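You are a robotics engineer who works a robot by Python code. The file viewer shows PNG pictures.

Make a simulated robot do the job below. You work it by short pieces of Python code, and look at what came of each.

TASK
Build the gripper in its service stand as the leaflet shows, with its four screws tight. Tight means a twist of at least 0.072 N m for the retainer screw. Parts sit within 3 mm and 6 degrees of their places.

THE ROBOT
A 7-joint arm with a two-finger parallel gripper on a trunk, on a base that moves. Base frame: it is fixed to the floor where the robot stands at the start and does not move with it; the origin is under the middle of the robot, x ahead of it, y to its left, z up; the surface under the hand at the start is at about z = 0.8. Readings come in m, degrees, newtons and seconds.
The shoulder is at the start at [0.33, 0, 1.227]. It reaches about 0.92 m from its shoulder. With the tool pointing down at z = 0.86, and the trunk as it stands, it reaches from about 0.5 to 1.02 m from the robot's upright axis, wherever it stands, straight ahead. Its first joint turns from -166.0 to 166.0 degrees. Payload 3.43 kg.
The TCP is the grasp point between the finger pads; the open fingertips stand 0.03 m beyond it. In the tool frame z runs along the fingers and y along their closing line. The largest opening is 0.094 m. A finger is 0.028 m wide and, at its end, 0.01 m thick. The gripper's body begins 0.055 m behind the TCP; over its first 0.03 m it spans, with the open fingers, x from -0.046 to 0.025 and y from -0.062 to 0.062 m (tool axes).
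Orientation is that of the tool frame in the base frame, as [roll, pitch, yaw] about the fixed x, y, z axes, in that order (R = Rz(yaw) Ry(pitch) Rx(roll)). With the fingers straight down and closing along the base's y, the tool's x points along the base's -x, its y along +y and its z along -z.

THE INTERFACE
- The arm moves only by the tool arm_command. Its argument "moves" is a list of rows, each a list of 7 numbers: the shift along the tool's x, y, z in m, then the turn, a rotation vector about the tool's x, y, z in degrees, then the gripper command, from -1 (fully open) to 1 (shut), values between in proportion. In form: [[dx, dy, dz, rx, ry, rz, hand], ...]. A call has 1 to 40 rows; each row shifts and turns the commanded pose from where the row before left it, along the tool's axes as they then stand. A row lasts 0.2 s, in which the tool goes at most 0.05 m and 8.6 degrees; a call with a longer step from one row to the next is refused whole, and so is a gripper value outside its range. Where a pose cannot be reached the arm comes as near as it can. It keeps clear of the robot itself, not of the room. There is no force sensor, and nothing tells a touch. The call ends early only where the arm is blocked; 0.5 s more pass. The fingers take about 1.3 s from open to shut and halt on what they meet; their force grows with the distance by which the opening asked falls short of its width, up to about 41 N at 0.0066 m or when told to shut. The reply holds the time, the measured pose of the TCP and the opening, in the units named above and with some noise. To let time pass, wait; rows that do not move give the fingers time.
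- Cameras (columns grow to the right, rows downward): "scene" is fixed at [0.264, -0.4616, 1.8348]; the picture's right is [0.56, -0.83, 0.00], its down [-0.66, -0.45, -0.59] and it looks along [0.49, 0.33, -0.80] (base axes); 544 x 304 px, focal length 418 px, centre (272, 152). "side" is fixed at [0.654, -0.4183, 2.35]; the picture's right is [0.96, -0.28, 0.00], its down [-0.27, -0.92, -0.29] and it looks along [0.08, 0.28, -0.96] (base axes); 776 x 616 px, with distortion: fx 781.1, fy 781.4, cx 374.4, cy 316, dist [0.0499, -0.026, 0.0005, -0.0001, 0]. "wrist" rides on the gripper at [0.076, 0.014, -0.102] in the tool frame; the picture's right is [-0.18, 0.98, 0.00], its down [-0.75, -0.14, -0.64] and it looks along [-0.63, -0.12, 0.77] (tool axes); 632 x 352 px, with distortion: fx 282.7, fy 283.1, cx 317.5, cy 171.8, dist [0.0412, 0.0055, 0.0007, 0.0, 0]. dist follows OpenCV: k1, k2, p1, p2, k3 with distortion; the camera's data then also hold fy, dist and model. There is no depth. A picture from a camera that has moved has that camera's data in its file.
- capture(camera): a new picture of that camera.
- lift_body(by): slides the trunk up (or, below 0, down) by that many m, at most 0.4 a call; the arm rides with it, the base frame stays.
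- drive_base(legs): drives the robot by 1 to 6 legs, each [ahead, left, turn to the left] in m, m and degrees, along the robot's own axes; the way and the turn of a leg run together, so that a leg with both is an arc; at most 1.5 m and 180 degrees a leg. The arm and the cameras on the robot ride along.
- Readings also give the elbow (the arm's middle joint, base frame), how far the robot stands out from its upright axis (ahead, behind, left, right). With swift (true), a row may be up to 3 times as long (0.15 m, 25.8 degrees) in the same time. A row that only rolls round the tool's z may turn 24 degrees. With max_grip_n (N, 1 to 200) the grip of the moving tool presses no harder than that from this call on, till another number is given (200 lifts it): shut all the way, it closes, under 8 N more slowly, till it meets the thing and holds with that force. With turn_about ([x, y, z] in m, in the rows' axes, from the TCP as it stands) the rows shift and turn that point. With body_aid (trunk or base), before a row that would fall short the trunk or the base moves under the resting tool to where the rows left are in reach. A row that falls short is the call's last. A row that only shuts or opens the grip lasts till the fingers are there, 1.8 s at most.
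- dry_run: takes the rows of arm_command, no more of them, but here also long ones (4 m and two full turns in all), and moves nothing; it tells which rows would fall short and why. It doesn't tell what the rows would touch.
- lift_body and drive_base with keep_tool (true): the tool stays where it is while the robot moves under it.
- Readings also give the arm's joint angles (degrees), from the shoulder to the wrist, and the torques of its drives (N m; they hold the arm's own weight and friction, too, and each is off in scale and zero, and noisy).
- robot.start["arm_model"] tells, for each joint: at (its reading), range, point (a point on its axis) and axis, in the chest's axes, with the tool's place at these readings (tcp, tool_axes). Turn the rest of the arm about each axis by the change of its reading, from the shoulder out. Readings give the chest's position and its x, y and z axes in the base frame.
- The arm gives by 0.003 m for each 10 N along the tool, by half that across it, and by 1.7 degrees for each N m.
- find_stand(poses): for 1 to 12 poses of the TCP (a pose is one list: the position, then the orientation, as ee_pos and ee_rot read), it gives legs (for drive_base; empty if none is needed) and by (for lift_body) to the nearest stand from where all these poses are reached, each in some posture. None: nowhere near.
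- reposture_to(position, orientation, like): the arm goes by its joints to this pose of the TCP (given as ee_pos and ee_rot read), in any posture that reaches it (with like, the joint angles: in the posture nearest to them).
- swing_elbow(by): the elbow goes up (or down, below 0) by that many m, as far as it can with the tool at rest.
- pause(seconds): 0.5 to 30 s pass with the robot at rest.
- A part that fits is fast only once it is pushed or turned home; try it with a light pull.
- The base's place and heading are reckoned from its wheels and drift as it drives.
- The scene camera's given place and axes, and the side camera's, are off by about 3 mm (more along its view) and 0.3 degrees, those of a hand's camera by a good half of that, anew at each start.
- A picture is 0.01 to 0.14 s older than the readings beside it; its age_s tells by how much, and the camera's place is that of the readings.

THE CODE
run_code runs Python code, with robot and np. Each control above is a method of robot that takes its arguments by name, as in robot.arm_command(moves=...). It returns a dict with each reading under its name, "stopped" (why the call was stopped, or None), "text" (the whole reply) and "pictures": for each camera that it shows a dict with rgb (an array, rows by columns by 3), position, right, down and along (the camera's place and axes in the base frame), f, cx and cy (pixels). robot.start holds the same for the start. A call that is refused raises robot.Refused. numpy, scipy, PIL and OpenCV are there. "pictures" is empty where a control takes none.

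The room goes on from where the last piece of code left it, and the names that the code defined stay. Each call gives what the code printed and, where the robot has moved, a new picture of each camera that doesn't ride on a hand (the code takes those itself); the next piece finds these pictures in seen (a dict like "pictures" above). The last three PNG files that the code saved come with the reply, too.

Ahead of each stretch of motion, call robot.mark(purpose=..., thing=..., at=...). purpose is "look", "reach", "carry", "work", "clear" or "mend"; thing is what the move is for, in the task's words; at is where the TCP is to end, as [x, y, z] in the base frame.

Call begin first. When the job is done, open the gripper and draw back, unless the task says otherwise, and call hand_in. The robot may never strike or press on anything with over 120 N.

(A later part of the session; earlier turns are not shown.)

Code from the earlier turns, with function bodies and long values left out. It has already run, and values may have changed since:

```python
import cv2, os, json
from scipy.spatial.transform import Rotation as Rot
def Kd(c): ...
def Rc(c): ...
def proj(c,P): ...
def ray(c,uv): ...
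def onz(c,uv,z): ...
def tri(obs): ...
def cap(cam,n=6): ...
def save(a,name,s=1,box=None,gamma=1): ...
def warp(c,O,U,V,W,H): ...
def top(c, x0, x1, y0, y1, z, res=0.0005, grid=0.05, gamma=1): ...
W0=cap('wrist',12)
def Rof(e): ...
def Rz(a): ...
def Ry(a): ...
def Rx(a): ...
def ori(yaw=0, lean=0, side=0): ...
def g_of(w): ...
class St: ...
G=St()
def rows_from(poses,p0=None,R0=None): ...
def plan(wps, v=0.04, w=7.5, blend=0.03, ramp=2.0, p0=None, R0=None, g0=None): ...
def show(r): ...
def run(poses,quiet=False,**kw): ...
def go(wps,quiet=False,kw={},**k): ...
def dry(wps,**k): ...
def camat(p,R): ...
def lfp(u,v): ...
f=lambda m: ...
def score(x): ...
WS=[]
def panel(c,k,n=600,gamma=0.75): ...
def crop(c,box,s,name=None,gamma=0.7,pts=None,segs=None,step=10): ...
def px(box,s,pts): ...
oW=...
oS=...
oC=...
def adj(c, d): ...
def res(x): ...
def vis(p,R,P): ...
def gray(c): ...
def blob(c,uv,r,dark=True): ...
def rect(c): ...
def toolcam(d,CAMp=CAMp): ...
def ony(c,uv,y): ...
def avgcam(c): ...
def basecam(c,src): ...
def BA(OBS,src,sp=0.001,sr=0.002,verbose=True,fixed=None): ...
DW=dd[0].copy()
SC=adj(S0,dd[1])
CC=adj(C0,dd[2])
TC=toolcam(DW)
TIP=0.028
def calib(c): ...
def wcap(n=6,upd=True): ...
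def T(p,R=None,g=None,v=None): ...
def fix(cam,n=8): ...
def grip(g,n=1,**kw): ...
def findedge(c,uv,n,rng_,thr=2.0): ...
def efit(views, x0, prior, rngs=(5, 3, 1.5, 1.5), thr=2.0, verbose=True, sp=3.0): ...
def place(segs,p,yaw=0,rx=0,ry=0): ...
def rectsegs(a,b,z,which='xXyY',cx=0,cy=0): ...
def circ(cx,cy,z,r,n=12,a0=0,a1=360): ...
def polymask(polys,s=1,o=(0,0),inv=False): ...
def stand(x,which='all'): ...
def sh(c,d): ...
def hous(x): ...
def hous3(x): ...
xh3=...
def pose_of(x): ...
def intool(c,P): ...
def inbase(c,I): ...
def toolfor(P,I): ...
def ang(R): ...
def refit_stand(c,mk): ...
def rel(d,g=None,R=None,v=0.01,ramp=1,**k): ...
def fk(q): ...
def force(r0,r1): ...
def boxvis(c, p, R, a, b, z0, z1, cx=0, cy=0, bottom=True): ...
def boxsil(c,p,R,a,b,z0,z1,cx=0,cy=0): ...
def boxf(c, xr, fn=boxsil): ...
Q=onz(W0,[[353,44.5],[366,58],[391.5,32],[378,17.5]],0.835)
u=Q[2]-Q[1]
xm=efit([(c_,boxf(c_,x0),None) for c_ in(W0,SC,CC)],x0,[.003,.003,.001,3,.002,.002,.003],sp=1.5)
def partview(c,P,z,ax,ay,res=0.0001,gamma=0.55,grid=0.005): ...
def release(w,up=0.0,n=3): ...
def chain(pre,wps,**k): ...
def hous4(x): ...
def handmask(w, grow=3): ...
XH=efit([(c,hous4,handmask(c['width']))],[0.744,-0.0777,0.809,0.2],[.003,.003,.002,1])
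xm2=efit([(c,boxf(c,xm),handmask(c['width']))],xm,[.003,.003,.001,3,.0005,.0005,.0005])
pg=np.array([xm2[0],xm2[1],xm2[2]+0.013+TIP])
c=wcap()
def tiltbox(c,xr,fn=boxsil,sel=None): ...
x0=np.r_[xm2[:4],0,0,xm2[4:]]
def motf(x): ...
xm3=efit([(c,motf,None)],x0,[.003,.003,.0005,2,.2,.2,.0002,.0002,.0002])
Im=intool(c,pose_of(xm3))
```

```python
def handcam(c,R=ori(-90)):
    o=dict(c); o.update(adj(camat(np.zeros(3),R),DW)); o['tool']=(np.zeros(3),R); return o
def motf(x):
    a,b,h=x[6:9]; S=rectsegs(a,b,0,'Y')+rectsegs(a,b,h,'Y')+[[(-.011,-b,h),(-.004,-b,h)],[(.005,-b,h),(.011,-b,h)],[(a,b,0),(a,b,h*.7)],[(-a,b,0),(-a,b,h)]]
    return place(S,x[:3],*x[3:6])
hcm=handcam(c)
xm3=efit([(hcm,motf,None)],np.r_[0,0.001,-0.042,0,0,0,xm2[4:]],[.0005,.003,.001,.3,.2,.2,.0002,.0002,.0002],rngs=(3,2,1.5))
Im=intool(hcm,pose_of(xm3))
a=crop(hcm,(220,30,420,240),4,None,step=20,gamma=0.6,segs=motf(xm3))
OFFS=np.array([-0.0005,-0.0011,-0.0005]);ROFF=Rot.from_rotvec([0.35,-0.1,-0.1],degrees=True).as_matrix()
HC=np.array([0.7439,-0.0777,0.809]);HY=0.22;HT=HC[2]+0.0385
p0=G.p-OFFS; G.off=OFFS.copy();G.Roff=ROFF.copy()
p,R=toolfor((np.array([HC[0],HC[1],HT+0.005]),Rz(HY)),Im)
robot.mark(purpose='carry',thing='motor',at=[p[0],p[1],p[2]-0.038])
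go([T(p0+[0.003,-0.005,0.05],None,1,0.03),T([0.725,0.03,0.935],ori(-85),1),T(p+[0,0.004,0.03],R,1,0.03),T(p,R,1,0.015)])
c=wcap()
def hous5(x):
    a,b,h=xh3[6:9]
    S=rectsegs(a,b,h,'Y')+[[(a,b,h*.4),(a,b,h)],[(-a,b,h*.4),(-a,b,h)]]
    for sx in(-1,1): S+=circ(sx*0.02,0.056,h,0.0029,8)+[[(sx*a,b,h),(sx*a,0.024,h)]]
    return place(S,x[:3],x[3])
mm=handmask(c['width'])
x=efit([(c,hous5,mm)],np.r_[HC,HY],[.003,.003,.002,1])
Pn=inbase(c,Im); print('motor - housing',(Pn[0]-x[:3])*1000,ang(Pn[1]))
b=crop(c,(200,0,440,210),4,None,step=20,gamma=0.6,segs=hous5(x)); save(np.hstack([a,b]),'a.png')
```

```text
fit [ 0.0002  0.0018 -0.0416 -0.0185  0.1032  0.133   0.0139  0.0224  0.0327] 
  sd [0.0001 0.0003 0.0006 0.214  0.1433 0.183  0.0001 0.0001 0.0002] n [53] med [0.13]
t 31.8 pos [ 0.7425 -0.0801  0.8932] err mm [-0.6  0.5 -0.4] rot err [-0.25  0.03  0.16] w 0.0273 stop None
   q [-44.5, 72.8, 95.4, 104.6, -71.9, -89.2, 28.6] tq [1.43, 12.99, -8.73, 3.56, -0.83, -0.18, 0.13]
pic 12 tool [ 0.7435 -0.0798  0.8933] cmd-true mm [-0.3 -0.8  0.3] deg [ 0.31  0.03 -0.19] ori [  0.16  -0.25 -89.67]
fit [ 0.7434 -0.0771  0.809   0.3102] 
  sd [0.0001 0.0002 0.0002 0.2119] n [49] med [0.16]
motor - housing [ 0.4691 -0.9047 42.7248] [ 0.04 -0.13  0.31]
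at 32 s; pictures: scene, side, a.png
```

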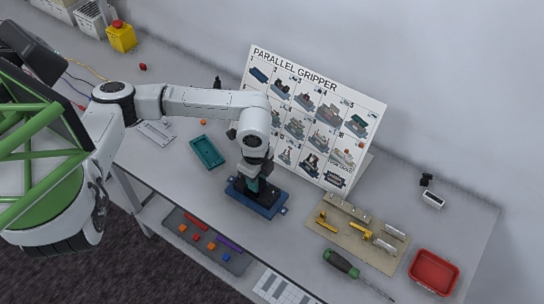

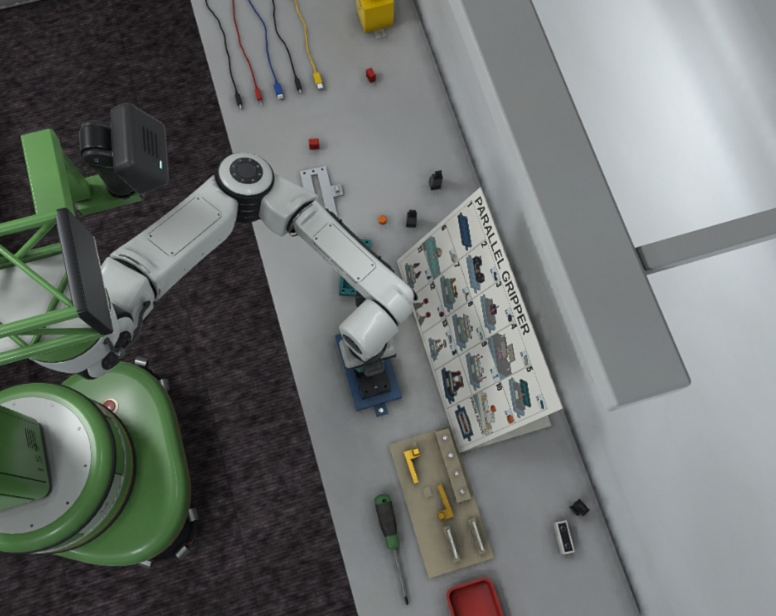

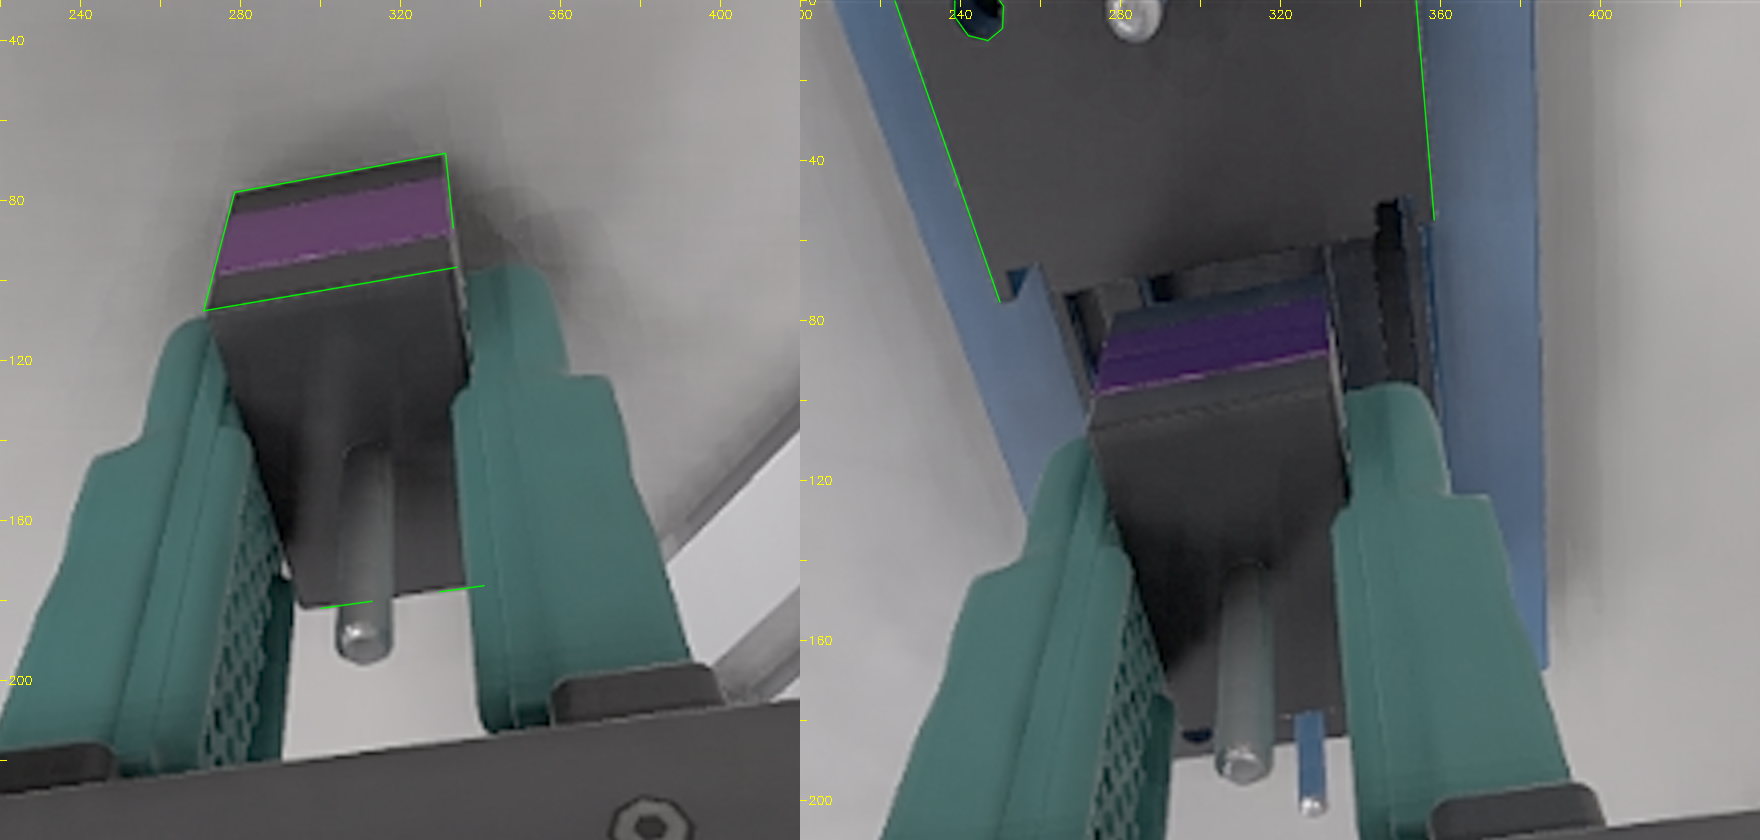

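```python
def down(steps,lat=(0,0),fmax=7,v=0.008,ref=None,R=None):
    # lower in steps; stop at contact
    r0=ref or G.last; e0=np.array(r0['ee_pos'])-G.p; z0=G.p[2]
    for i,d in enumerate(steps):
        wp=[]
        if i==0 and (np.any(lat) or R is not None):
            wp.append((G.p+[lat[0],lat[1],-min(0.001,d/2)],G.R if R is None else R,None,0.002)); wp.append((G.p+[lat[0],lat[1],-d],None,None,v))
        else: wp.append((G.p+[0,0,-d],None,None,v))
        r=go(wp,ramp=1,quiet=True); F=force(r0,r); e=(np.array(r['ee_pos'])-G.p-e0)*1000
        print('down %.1f mm  F'%((z0-G.p[2])*1000),F,'lag mm',np.round(e,1),'w',r['width'],r['stopped'])
        if F[2]>fmax: break
    return F
down([0.008,0.024,0.0075],lat=(-0.0004,0.0008))
c=wcap()
x=efit([(c,hous5,mm)],np.r_[HC,HY],[.003,.003,.002,1])
Pn=inbase(c,Im); print('motor - housing',(Pn[0]-x[:3])*1000,ang(Pn[1]))
b=crop(c,(200,0,440,210),4,'a.png',step=20,gamma=0.6,segs=hous5(x))
```

```text
down 8.0 mm  F [ 0.6  1.7 -0.6] lag mm [ 0.9 -0.2  0.5] w 0.0273 None
down 32.0 mm  F [ 0.7 -0.1 -0.9] lag mm [ 0.2  1.4 -0.2] w 0.0273 None
down 39.5 mm  F [-0.   0.3  6.1] lag mm [-0.6 -0.8  3.9] w 0.0273 None
pic 13 tool [ 0.7421 -0.0792  0.858 ] cmd-true mm [ 0.7 -0.5 -3.8] deg [ 0.16  0.03 -0.14] ori [  0.27  -0.14 -89.73]
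fit [ 0.7424 -0.0777  0.8095 -0.0486] 
  sd [0.0001 0.     0.0001 0.0874] n [105] med [0.19]
motor - housing [0.0372 0.3347 6.8351] [ 0.19 -0.13  0.26]
at 35 s; pictures: scene, side, a.png
```

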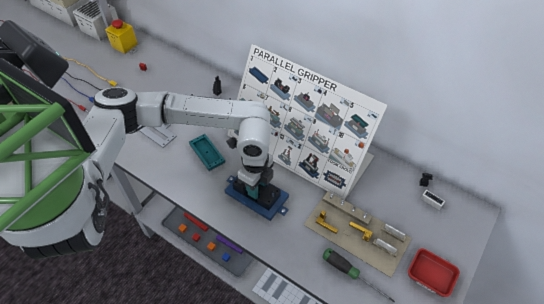

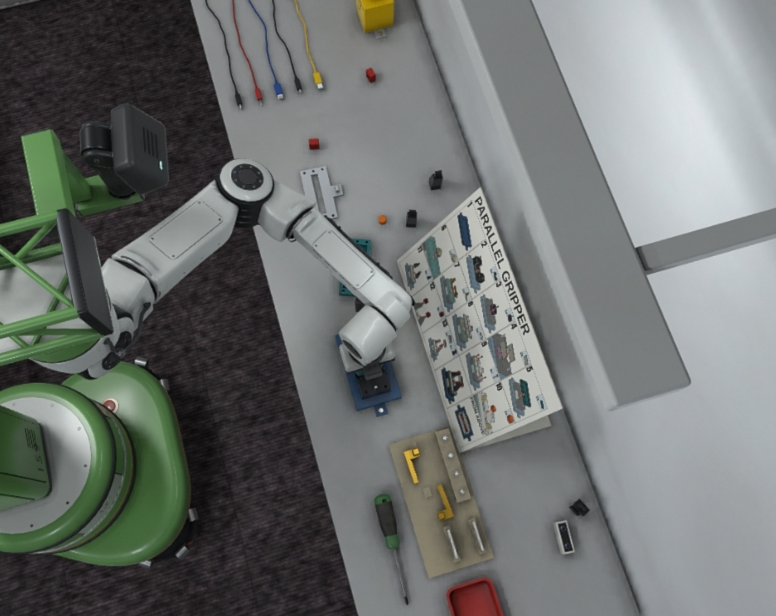

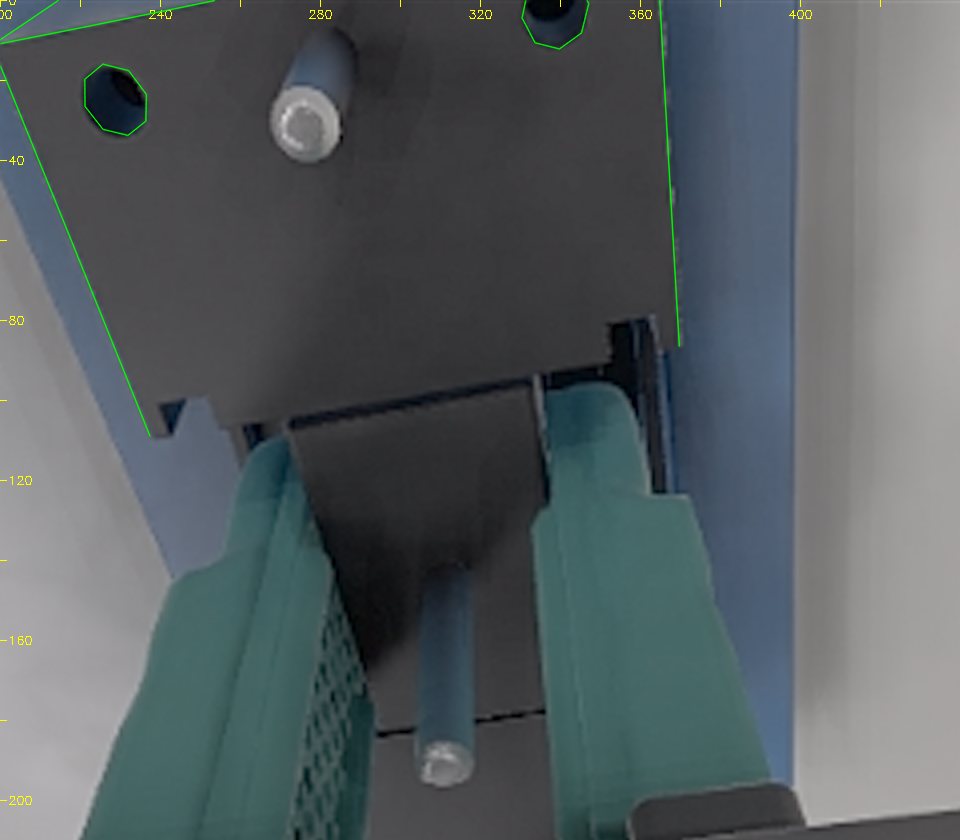

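```python
down([0.004],ref=G.log[-3][3])
c=wcap()
x=efit([(c,hous5,mm)],np.r_[HC,HY],[.003,.003,.002,1])
Pn=inbase(c,Im); print('motor - housing',(Pn[0]-x[:3])*1000,ang(Pn[1]))
a=crop(SC,(380,420,510,590),5.5,None,gamma=0.9);b=crop(CC,(295,180,425,290),8.5,None,gamma=0.9)
save(np.hstack([a,b]),'a.png')
crop(W0,(0,125,130,215),10,'b.png',gamma=0.7)
```

```text
down 4.0 mm  F [-1.3  2.8 17.7] lag mm [ -1.4  -0.7 -24.2] w 0.0273 None
pic 14 tool [ 0.7422 -0.0793  0.8579] cmd-true mm [ 0.6 -0.5 -7.7] deg [ 0.08 -0.04 -0.14] ori [  0.28  -0.03 -89.72]
fit [ 0.7425 -0.0776  0.8096  0.0129] 
  sd [0.0001 0.     0.0001 0.0962] n [107] med [0.18]
motor - housing [0.0072 0.3063 6.6528] [ 0.27 -0.06  0.26]
at 35 s; pictures: scene, side, a.png, b.png
```

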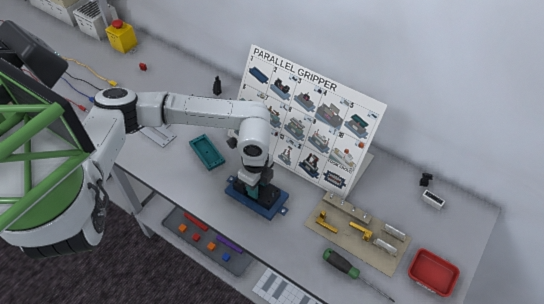

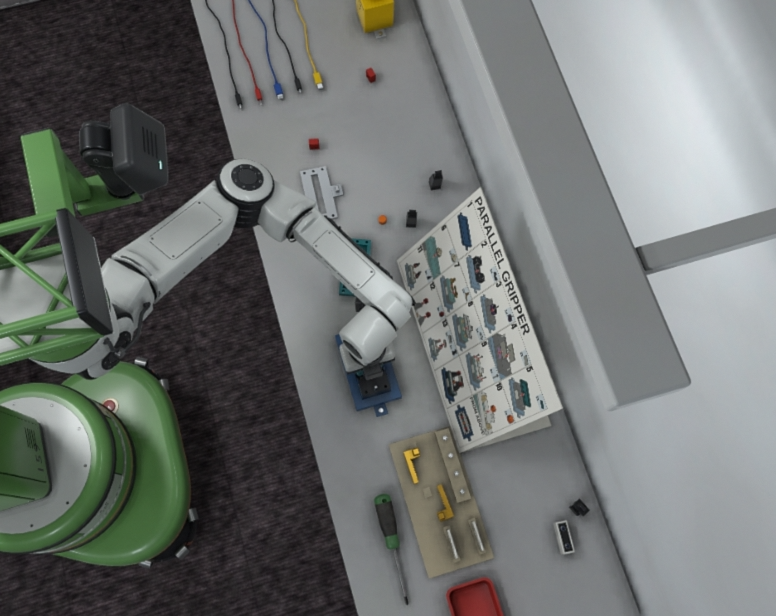

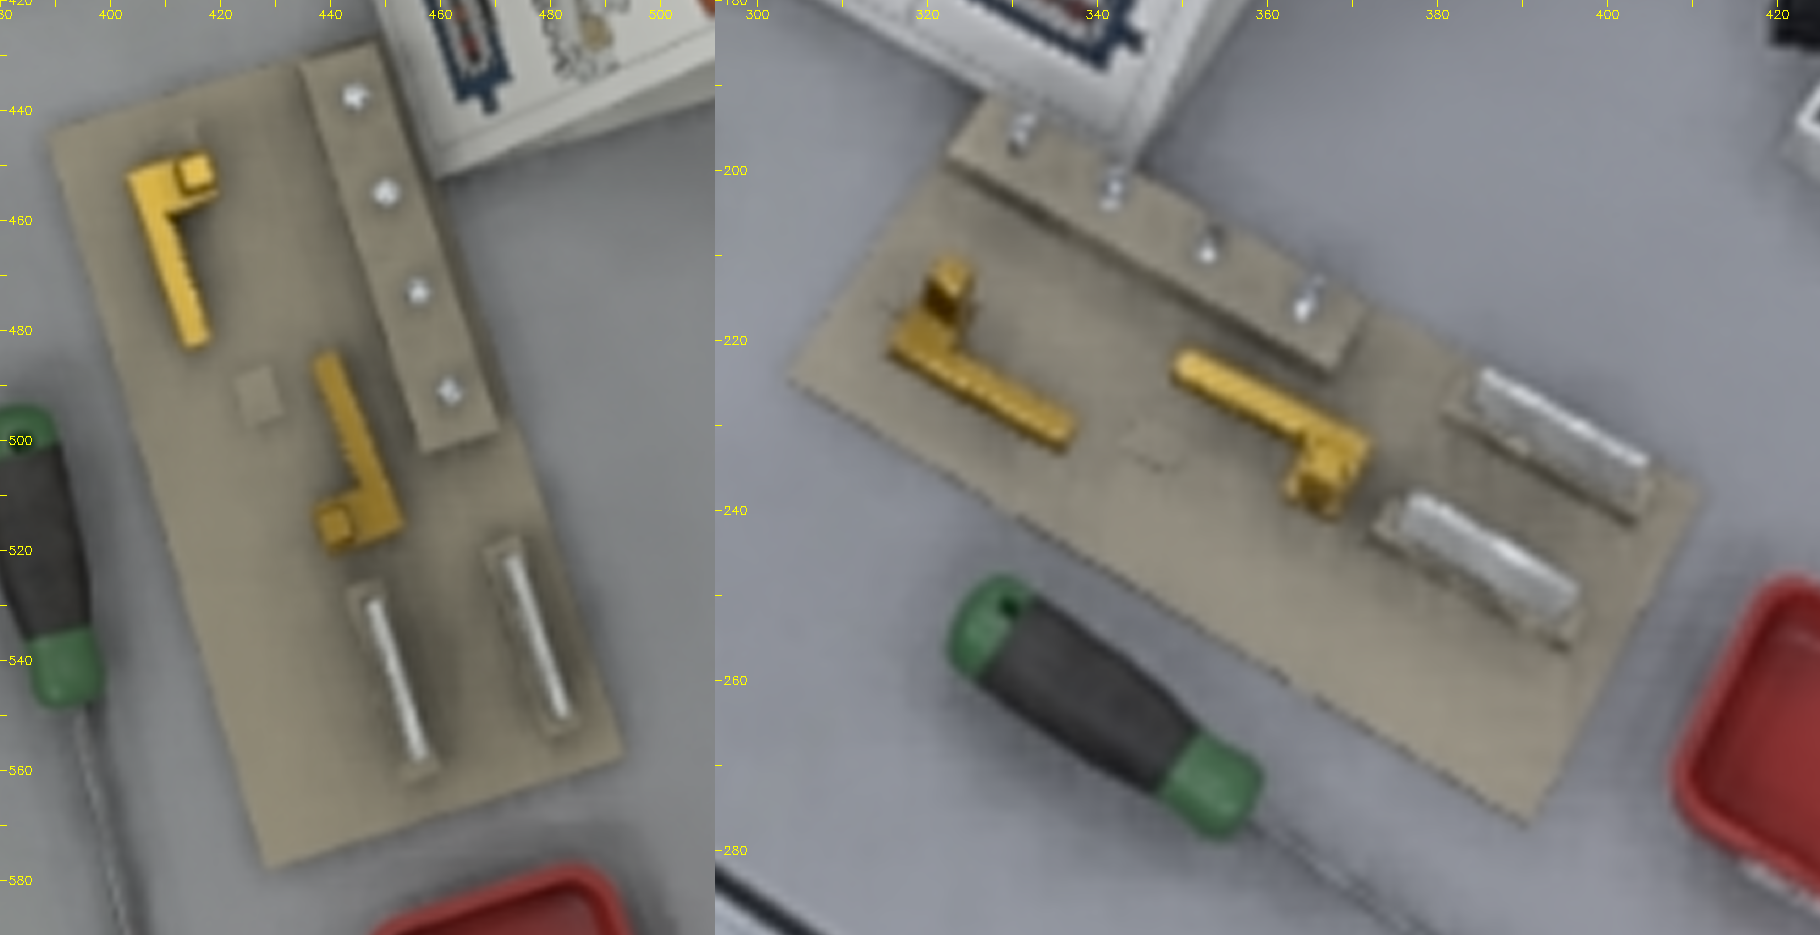

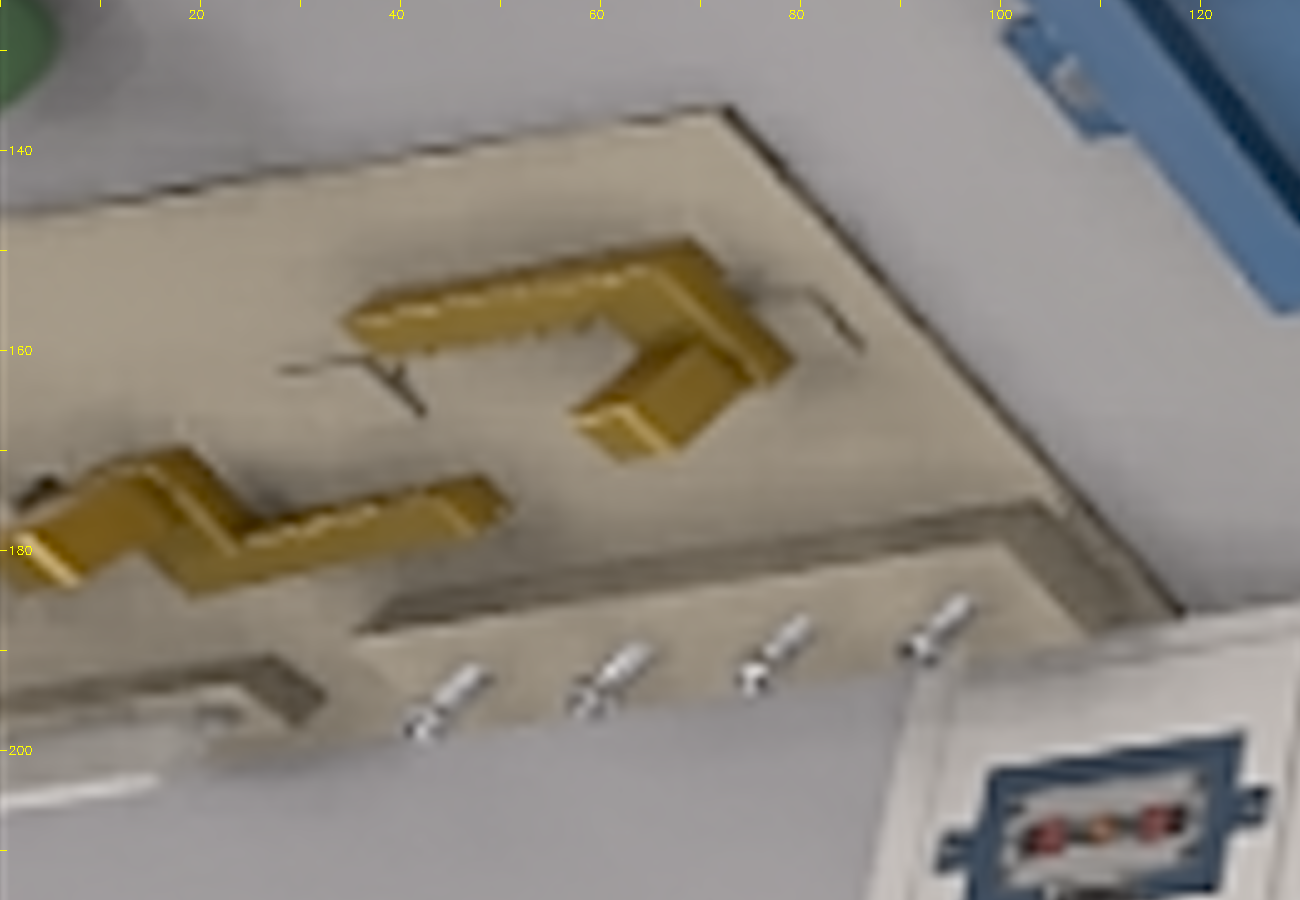

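```python
def onx(c,uv,x):
    r=ray(c,uv); return c['position']+r*((x-c['position'][0])/r[:,0])[:,None]
Q=onx(TC,[[403.7,86.5],[418,83.5],[427,88],[440,109],[457,110.5],[461,114],[480,141],[510,180]],0.014); print((Q-[0,0.0471,TIP])*1000)
Q=onx(TC,[[219.5,118.7],[206,119.5],[200,125],[189,147],[174,154],[171,158],[160,175],[125,227]],0.014); print((Q-[0,-0.0471,TIP])*1000)
for a_,b_ in(((372,598),(1412,497)),((422,760),(1578,592)),((510,553),(1483,371)),((565,718),(1646,462))):
    print(tri([(SC,np.array(a_)/5.5+[380,420]),(CC,(np.array(b_)-[715,0])/8.5+[295,180])]))
for a_,b_ in(((356,97),(1024,122)),((387,192),(1115,182)),((419,291),(1212,243)),((450,392),(1309,293))):
    print('screw',tri([(SC,np.array(a_)/5.5+[380,420]),(CC,(np.array(b_)-[715,0])/8.5+[295,180])]))
print('tray',tri([(SC,np.array((48,133))/5.5+[380,420]),(CC,(np.array((787,375))-[715,0])/8.5+[295,180]),(W0,np.array((725,108))/10+[0,125])]))
```

```text
[[ 14.       0.2723   0.1863]
 [ 14.       7.0502   0.661 ]
 [ 14.       9.4512  -5.5577]
 [ 14.       8.8447 -25.8046]
 [ 14.      14.2303 -29.0357]
 [ 14.      14.6309 -32.0259]
 [ 14.      13.901  -50.5398]
 [ 14.      13.6381 -70.2767]]
[[ 14.       0.363   -0.5734]
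 [ 14.      -7.5635   1.0589]
 [ 14.      -9.1731  -4.0706]
 [ 14.      -7.7484 -24.0473]
 [ 14.     -13.3665 -28.084 ]
 [ 14.     -13.5489 -31.0093]
 [ 14.     -13.3901 -42.551 ]
 [ 14.     -13.3854 -69.287 ]]
(array([ 0.798 , -0.4204,  0.8355]), [array([0.08, 0.2 ]), array([-0.14, -0.07])])
(array([ 0.7977, -0.4746,  0.8366]), [array([0.1 , 0.28]), array([-0.2, -0.1])])
(array([ 0.8471, -0.4198,  0.8384]), [array([0.11, 0.27]), array([-0.19, -0.09])])
(array([ 0.8477, -0.4747,  0.8377]), [array([-0.03, -0.09]), array([0.06, 0.03])])
screw (array([ 0.8449, -0.2587,  0.8376]), [array([0.04, 0.07]), array([-0.05, -0.02])])
screw (array([ 0.8459, -0.2925,  0.8308]), [array([0.08, 0.15]), array([-0.11, -0.04])])
screw (array([ 0.8466, -0.3279,  0.826 ]), [array([0.15, 0.31]), array([-0.22, -0.09])])
screw (array([ 0.8454, -0.3629,  0.8308]), [array([-0.01, -0.02]), array([0.01, 0.01])])
tray (array([ 0.7397, -0.2359,  0.8031]), [array([-0.01,  0.03]), array([-0.11,  0.15]), array([0.13, 0.28])])
at 35 s; pictures: none, as the robot has not moved
```

```python
G.off=OFFS.copy();G.Roff=ROFF.copy()
robot.mark(purpose='clear',thing='motor',at=[0.744,-0.08,0.925])
run([(G.p+[0,0,0.004],G.R.copy(),1)]+chain(release(0.04,0.0,1)*0+[(G.p+[0,0,0.007],G.R.copy(),g_of(0.04))]*4,[(G.p+[0,0,0.078],None,None,0.03)]))
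c=wcap(upd=False)
a=crop(c,(220,0,420,210),4,None,step=20,gamma=0.6)
robot.mark(purpose='reach',thing='cover',at=[0.798,-0.4475,0.858])
go([T([0.795,-0.42,0.92],ori(-90),g_of(0.03)),T([0.798,-0.4475,0.89],ori(-90),g_of(0.03),0.02)])
c=wcap()
b=crop(c,(200,0,470,210),4,None,step=20,gamma=0.8); save(np.hstack([a,b]),'a.png')
```

```text
t 37.6 pos [ 0.7419 -0.0797  0.9281] err mm [-0.8  0.1 -0. ] rot err [-0.05  0.13  0.16] w 0.0405 stop None
   q [-44.4, 75.7, 92.8, 106.5, -75.3, -91.5, 27.5] tq [1.06, 13.11, -9.27, 3.37, -0.88, -0.22, 0.11]
pic 15 tool [ 0.7423 -0.0795  0.928 ] cmd-true mm [ 0.5 -0.2  0.2] deg [ 0.12 -0.02 -0.11] ori [  0.27  -0.06 -89.75]
t 40.9 pos [ 0.797  -0.4472  0.8905] err mm [-0.5  1.4  1. ] rot err [-0.25  0.4   0.1 ] w 0.0301 stop None
   q [18.9, 75.1, 81.1, 41.5, -73.6, -84.9, 30.0] tq [0.41, 19.9, -5.66, 3.46, -0.79, -0.16, 0.13]
pic 16 tool [ 0.7972 -0.4473  0.8909] cmd-true mm [ 0.3 -1.3 -1.4] deg [ 0.18 -0.26 -0.1 ] ori [  0.01   0.25 -90.  ]
at 41 s; pictures: scene, side, a.png
```

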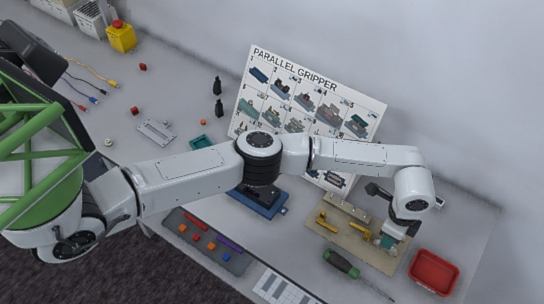

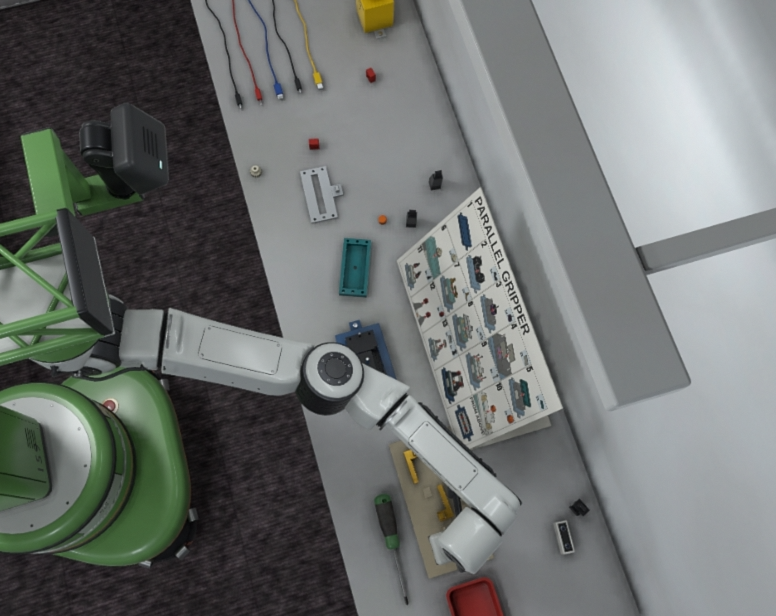

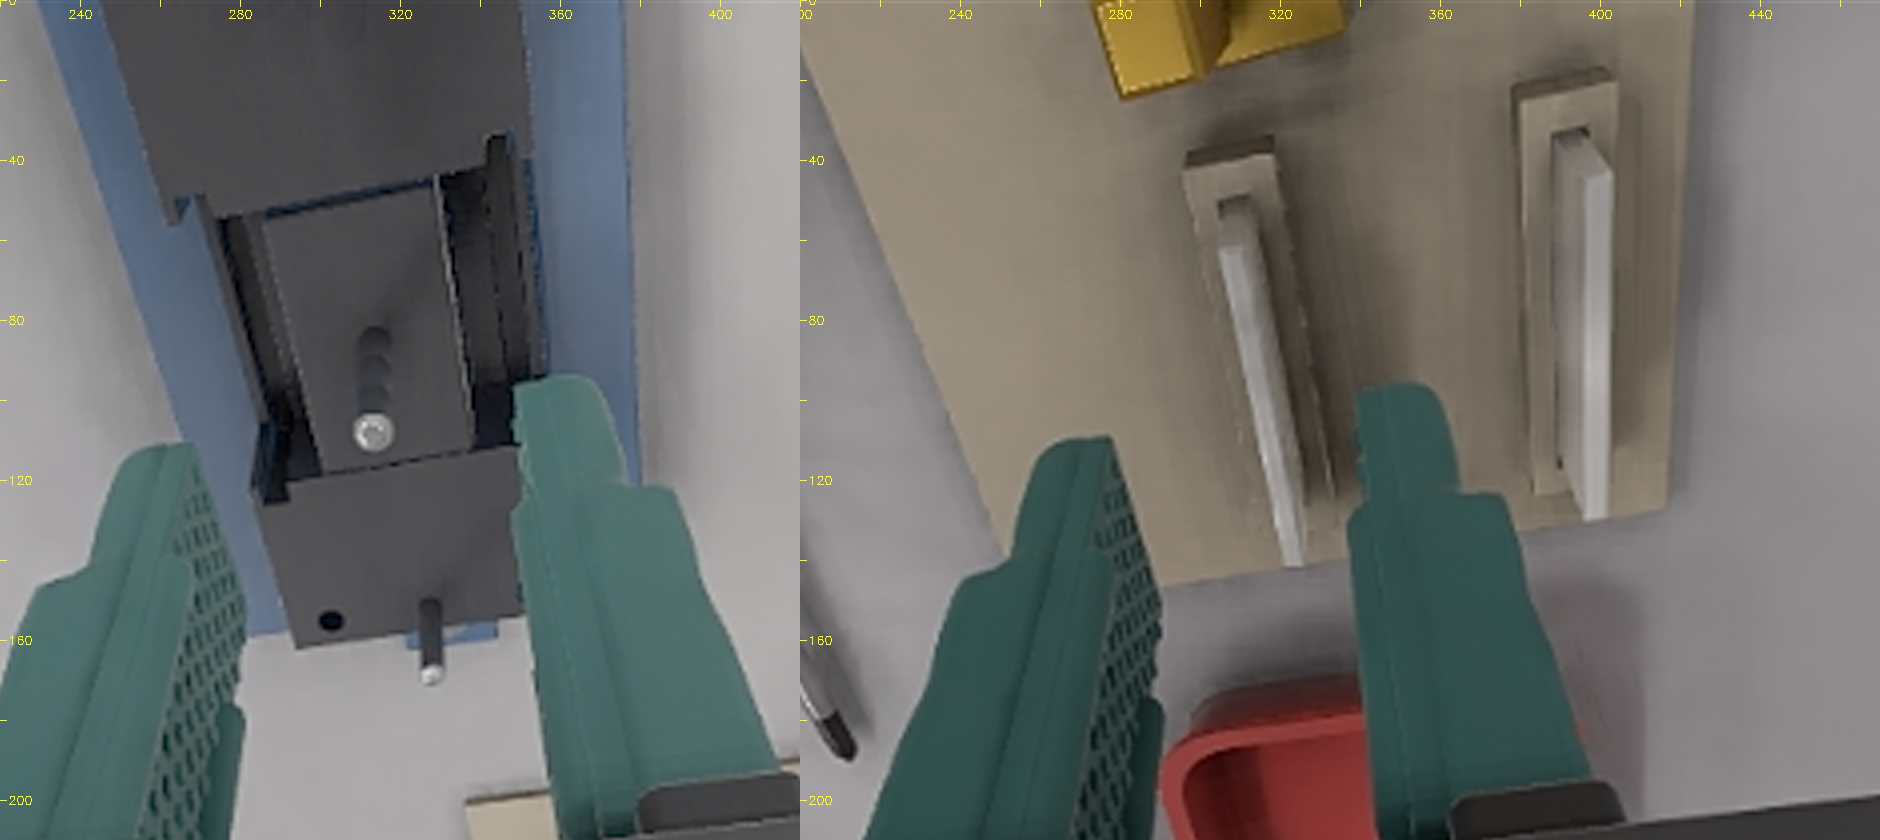

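```python
A_=(np.array([(1222,248),(1248,243),(1285,566),(1306,565)])-[800,0])/4+[200,0]; B_=(np.array([(1586,178),(1612,172),(1586,519),(1608,517)])-[800,0])/4+[200,0]
print(onz(c,A_,0.836),onz(c,B_,0.836))
def cov2(x):
    S=list(place(rectsegs(x[7],x[8],0),[x[0],x[1],x[6]],x[2]))+list(place(rectsegs(x[7],x[8],0),[x[3],x[4],x[6]],x[5])); return S
a_=onz(c,A_,0.836).mean(0);b_=onz(c,B_,0.836).mean(0)
xc=efit([(c,cov2,None)],[a_[0],a_[1],0,b_[0],b_[1],0,0.836,0.0018,0.0265],[.002,.002,1,.002,.002,1,.001,.0005,.002],rngs=(2,1.5),sp=1.5)
print(tri([(c,A_[:2].mean(0)),(SC,np.array((372,598))/5.5+[380,420]),(CC,(np.array((1412,497))-[715,0])/8.5+[295,180])]))
print(tri([(c,B_[2:].mean(0)),(SC,np.array((565,718))/5.5+[380,420]),(CC,(np.array((1646,462))-[715,0])/8.5+[295,180])]))
a=crop(c,(280,10,420,150),6,None,step=20,gamma=0.8,segs=cov2(xc))
b=crop(c,(180,140,250,210),12,None,step=20,gamma=0.8); save(np.hstack([a,b]),'a.png')
```

```text
[[ 0.7975 -0.4219  0.836 ]
 [ 0.8011 -0.4219  0.836 ]
 [ 0.797  -0.4748  0.836 ]
 [ 0.8005 -0.4752  0.836 ]] [[ 0.8465 -0.422   0.836 ]
 [ 0.8498 -0.4219  0.836 ]
 [ 0.8464 -0.4746  0.836 ]
 [ 0.8499 -0.4749  0.836 ]]
fit [ 0.7985 -0.4484 -0.2147  0.848  -0.4484 -0.2873  0.836   0.0017  0.0265] 
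  sd [0.0001 0.0005 0.1122 0.0002 0.0005 0.091  0.0009 0.     0.0002] n [236] med [0.2]
(array([ 0.7984, -0.4209,  0.8357]), [array([-1.94, -1.76]), array([0.4, 0.4]), array([ 0.13, -0.12])])
(array([ 0.8481, -0.4746,  0.8366]), [array([0.02, 0.29]), array([ 0.07, -0.17]), array([-0.01,  0.1 ])])
at 41 s; pictures: a.png
```

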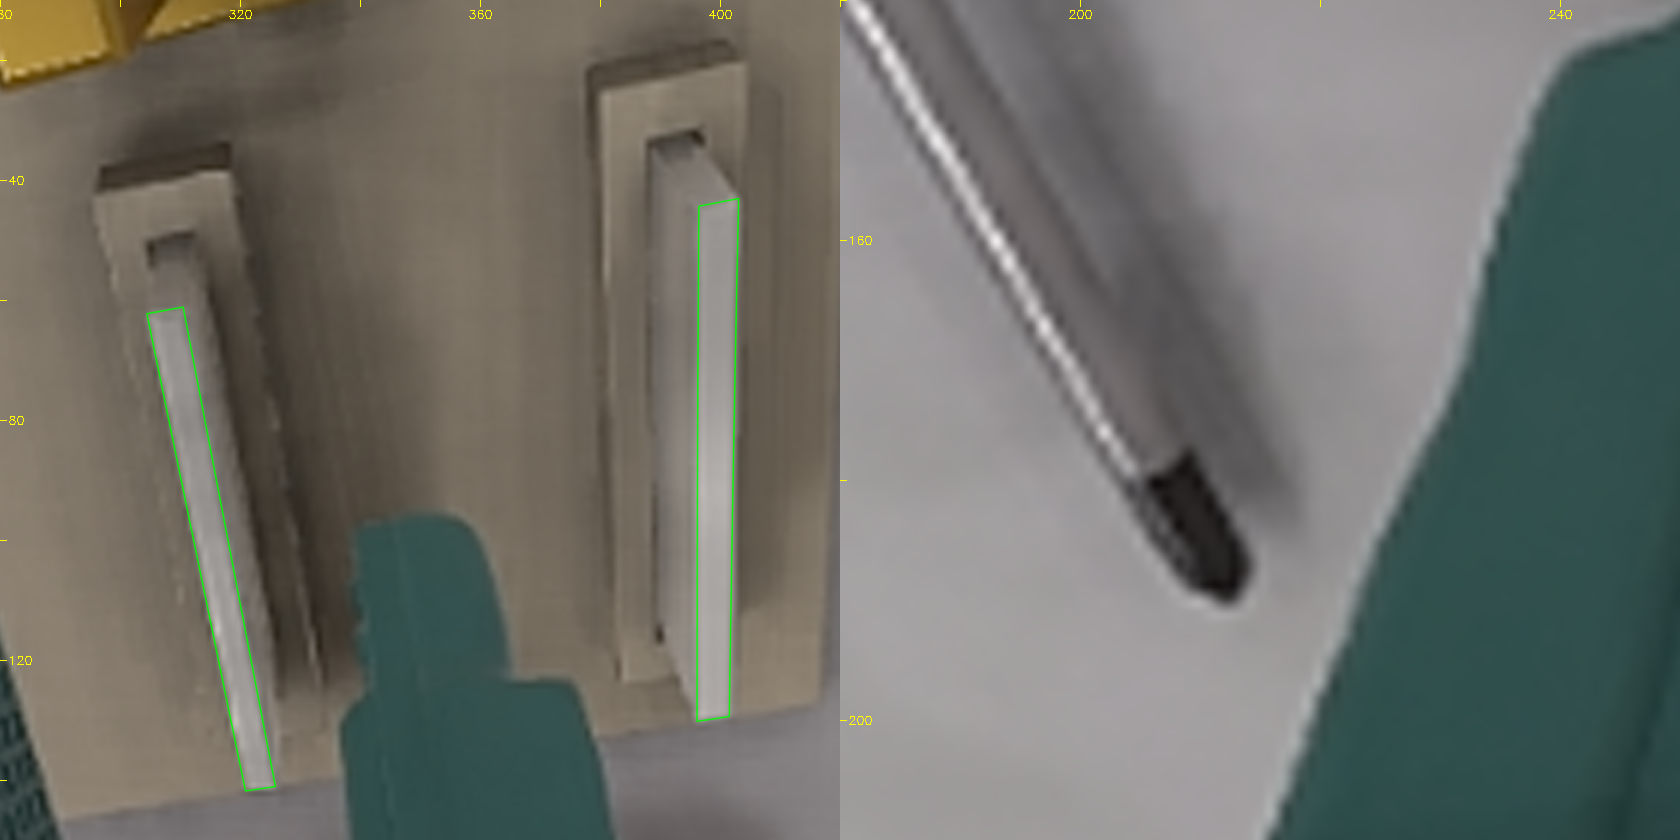

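```python
XC=xc.copy(); OFFT=G.off.copy(); ROFFT=G.Roff.copy()
pg=np.array([xc[0],xc[1],xc[6]-0.008+TIP])
go([T(pg,ori(-90+xc[2]),g_of(0.018))],v=0.02,quiet=True)
grip(1)
c=wcap(upd=False); cg=c
p0=G.p.copy(); G.off=OFFS.copy();G.Roff=ROFF.copy()
pt=HC+Rz(HY)@[-0.024,0,0]; pt[2]=HT+0.005+0.022+TIP
robot.mark(purpose='carry',thing='cover',at=[pt[0],pt[1],HT+0.002+TIP])
go([(p0+[0,0,0.02],None,1,0.012),(p0+[0,0.005,0.05],None,1,0.03),T([0.73,-0.2,0.935],ori(-90),1),T(pt+[0,-0.005,0.02],ori(-90+HY),1,0.03),T(pt,ori(-90+HY),1,0.012)])
c=wcap()
a=crop(cg,(240,40,400,210),5,None,step=20,gamma=0.7);b=crop(c,(230,0,450,212.5),4,None,step=20,gamma=0.6); save(np.hstack([a[:848],b[:848]]),'a.png')
```

```text
t 42.9 pos [ 0.7984 -0.4512  0.8558] err mm [-0.3 -1.5  1.2] rot err [0.02 0.06 0.01] w 0.0028 stop None
   q [21.1, 72.5, 80.7, 36.5, -72.0, -81.6, 32.8] tq [0.57, 19.34, -5.8, 4.02, -0.72, -0.12, 0.08]
pic 17 tool [ 0.7987 -0.4501  0.8564] cmd-true mm [ 0.   0.4 -1.8] deg [ 0.02 -0.04  0.07] ori [  0.3   -0.04 -90.38]
t 46.6 pos [ 0.719  -0.0794  0.9029] err mm [-0.4 -0.5  0.9] rot err [-0.25 -0.1  -0.02] w 0.0028 stop None
   q [-46.1, 73.5, 95.9, 109.8, -72.3, -90.2, 25.4] tq [1.09, 12.26, -7.9, 4.38, -0.79, -0.14, 0.05]
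pic 18 tool [ 0.7195 -0.0792  0.9027] cmd-true mm [-0.1  0.3 -0.7] deg [0.3  0.17 0.04] ori [  0.25  -0.18 -89.92]
at 47 s; pictures: scene, side, a.png
```

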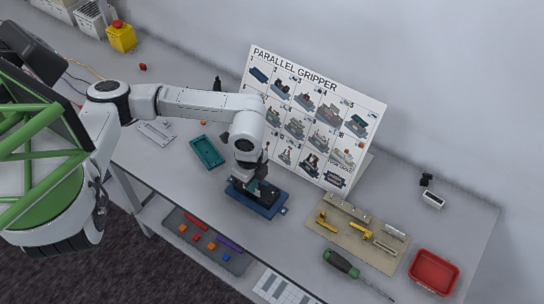

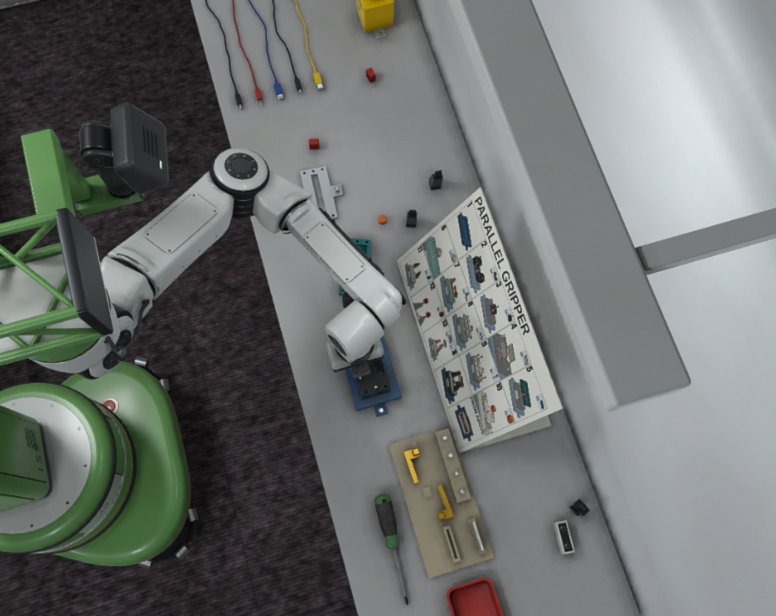

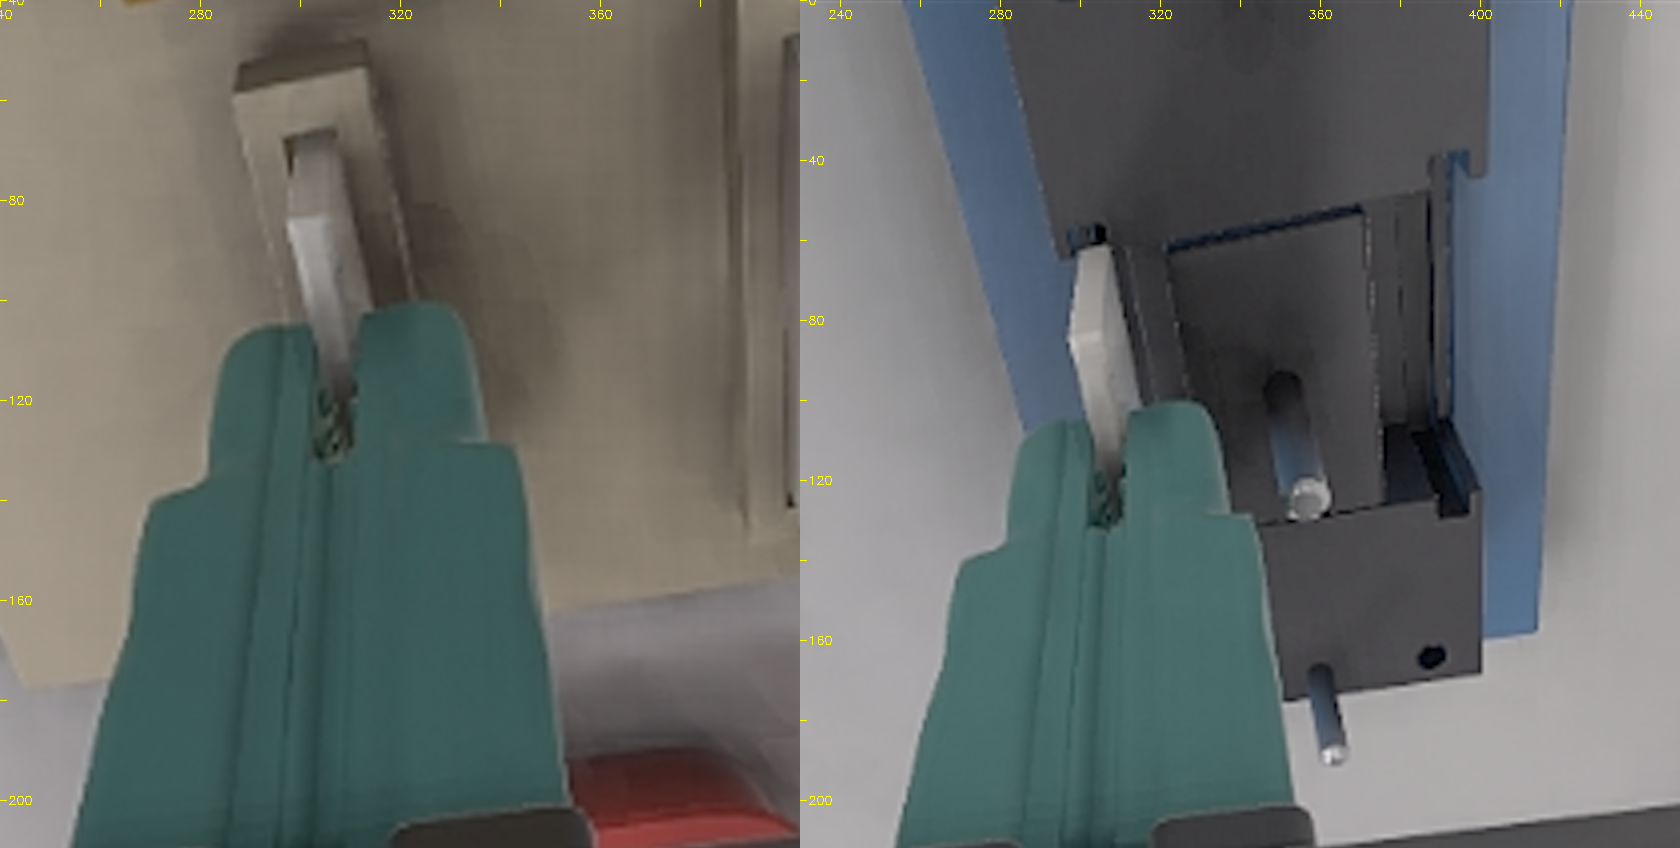

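```python
h17=handcam(cg);h18=handcam(c)
def onplane(c,uv,axis,val):
    r=ray(c,uv); return c['position']+r*((val-c['position'][axis])/r[:,axis])[:,None]
print('17 top',onz(h17,[[301.3,83.3]],-0.020)*1000,'18 top',onz(h18,[[301.3,85.5]],-0.020)*1000)
for z in(-0.046,-0.048,-0.05,-0.052): print('18 bot',onz(h18,[[303.7,61.7]],z)*1000)
def hous6(x):
    a,b,h=xh3[6:9]
    S=rectsegs(a,b,h,'y')+[[(-.012,0.0237,h),(.012,0.0237,h)],[(.017,-0.0237,h),(.021,-0.0237,h)]]
    for sx in(-1,1):
        for sy in(-1,1): S+=circ(sx*0.02,sy*0.056,h,0.0029,8)+[[(sx*a,sy*b,h),(sx*a,sy*0.024,h)]]
    return place(S,x[:3],x[3])
mm=handmask(c['width'])
x=efit([(c,hous6,mm)],np.r_[HC,HY],[.003,.003,.002,1],rngs=(3,2,1.5))
print('tool in housing',Rz(-x[3])@(c['tool'][0]-x[:3])*1000)
sc_=fix('scene',12)
p,R=c['tool']
a=crop(c,(280,45,330,115),12,None,gamma=0.5,segs=place(rectsegs(0.0023,0.0277,0.0385,cx=-0.024),x[:3],x[3]))
uv=proj(sc_,p+[0,0,-0.035])[0].astype(int)
b=crop(sc_,(uv[0]-21,uv[1]-21,uv[0]+21,uv[1]+21),20,None,gamma=0.8,pts=[p+[0,s_*0.0265,z] for s_ in(-1,1) for z in(-0.02,-0.05)]); save(np.hstack([a,b]),'a.png')
```

```text
17 top [[  0.2476  27.9367 -20.    ]] 18 top [[  0.0234  26.9385 -20.    ]]
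18 bot [[  0.4668  28.5235 -46.    ]]
18 bot [[  0.2458  27.871  -48.    ]]
18 bot [[  0.0248  27.2186 -50.    ]]
18 bot [[ -0.1962  26.5661 -52.    ]]
fit [ 0.7428 -0.0779  0.8099 -0.0377] 
  sd [0.     0.0001 0.0002 0.0547] n [84] med [0.12]
tool in housing [-23.347   -1.2372  92.7735]
at 47 s; pictures: a.png
```

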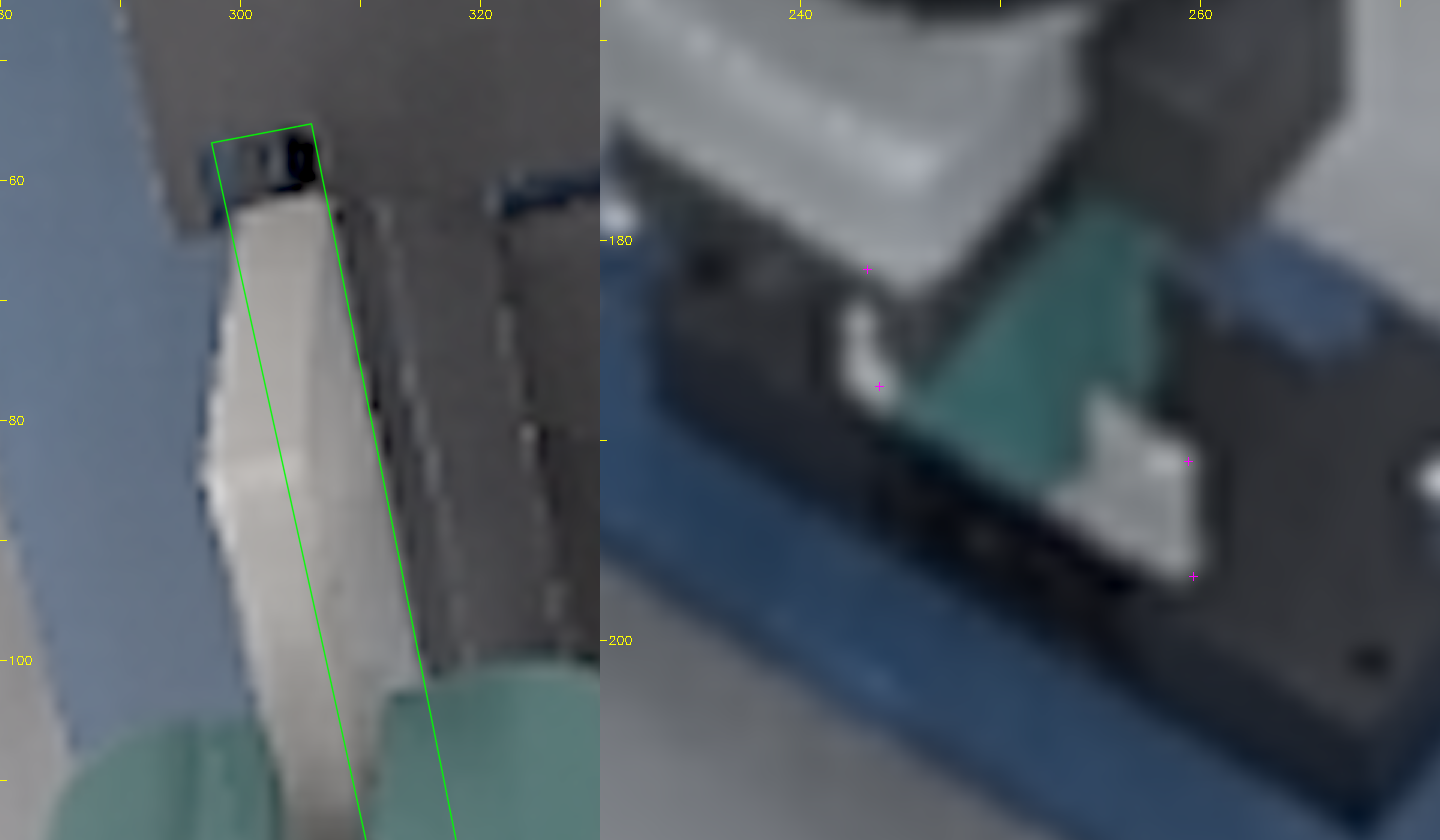

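```python
down([0.0095,0.0145],lat=(-0.0008,0.0),fmax=5)
c=wcap()
x=efit([(c,hous6,mm)],np.r_[HC,HY],[.003,.003,.002,1],rngs=(4,2,1.5))
print('tool in housing',Rz(-x[3])@(c['tool'][0]-x[:3])*1000)
crop(c,(230,0,450,212),4,'a.png',step=20,gamma=0.6)
```

```text
down 9.5 mm  F [-0.4 -0.3 15.3] lag mm [-0.6 -0.3  5.9] w 0.0028 None
pic 19 tool [ 0.7182 -0.0788  0.8998] cmd-true mm [ 0.4 -0.1 -7.3] deg [1.2  0.24 0.02] ori [ -0.4   -0.94 -89.9 ]
fit [ 0.7428 -0.078   0.8093  0.1557] 
  sd [0.     0.0001 0.0002 0.055 ] n [85] med [0.12]
tool in housing [-24.5406  -0.7433  90.5167]
at 47 s; pictures: scene, side, a.png
```

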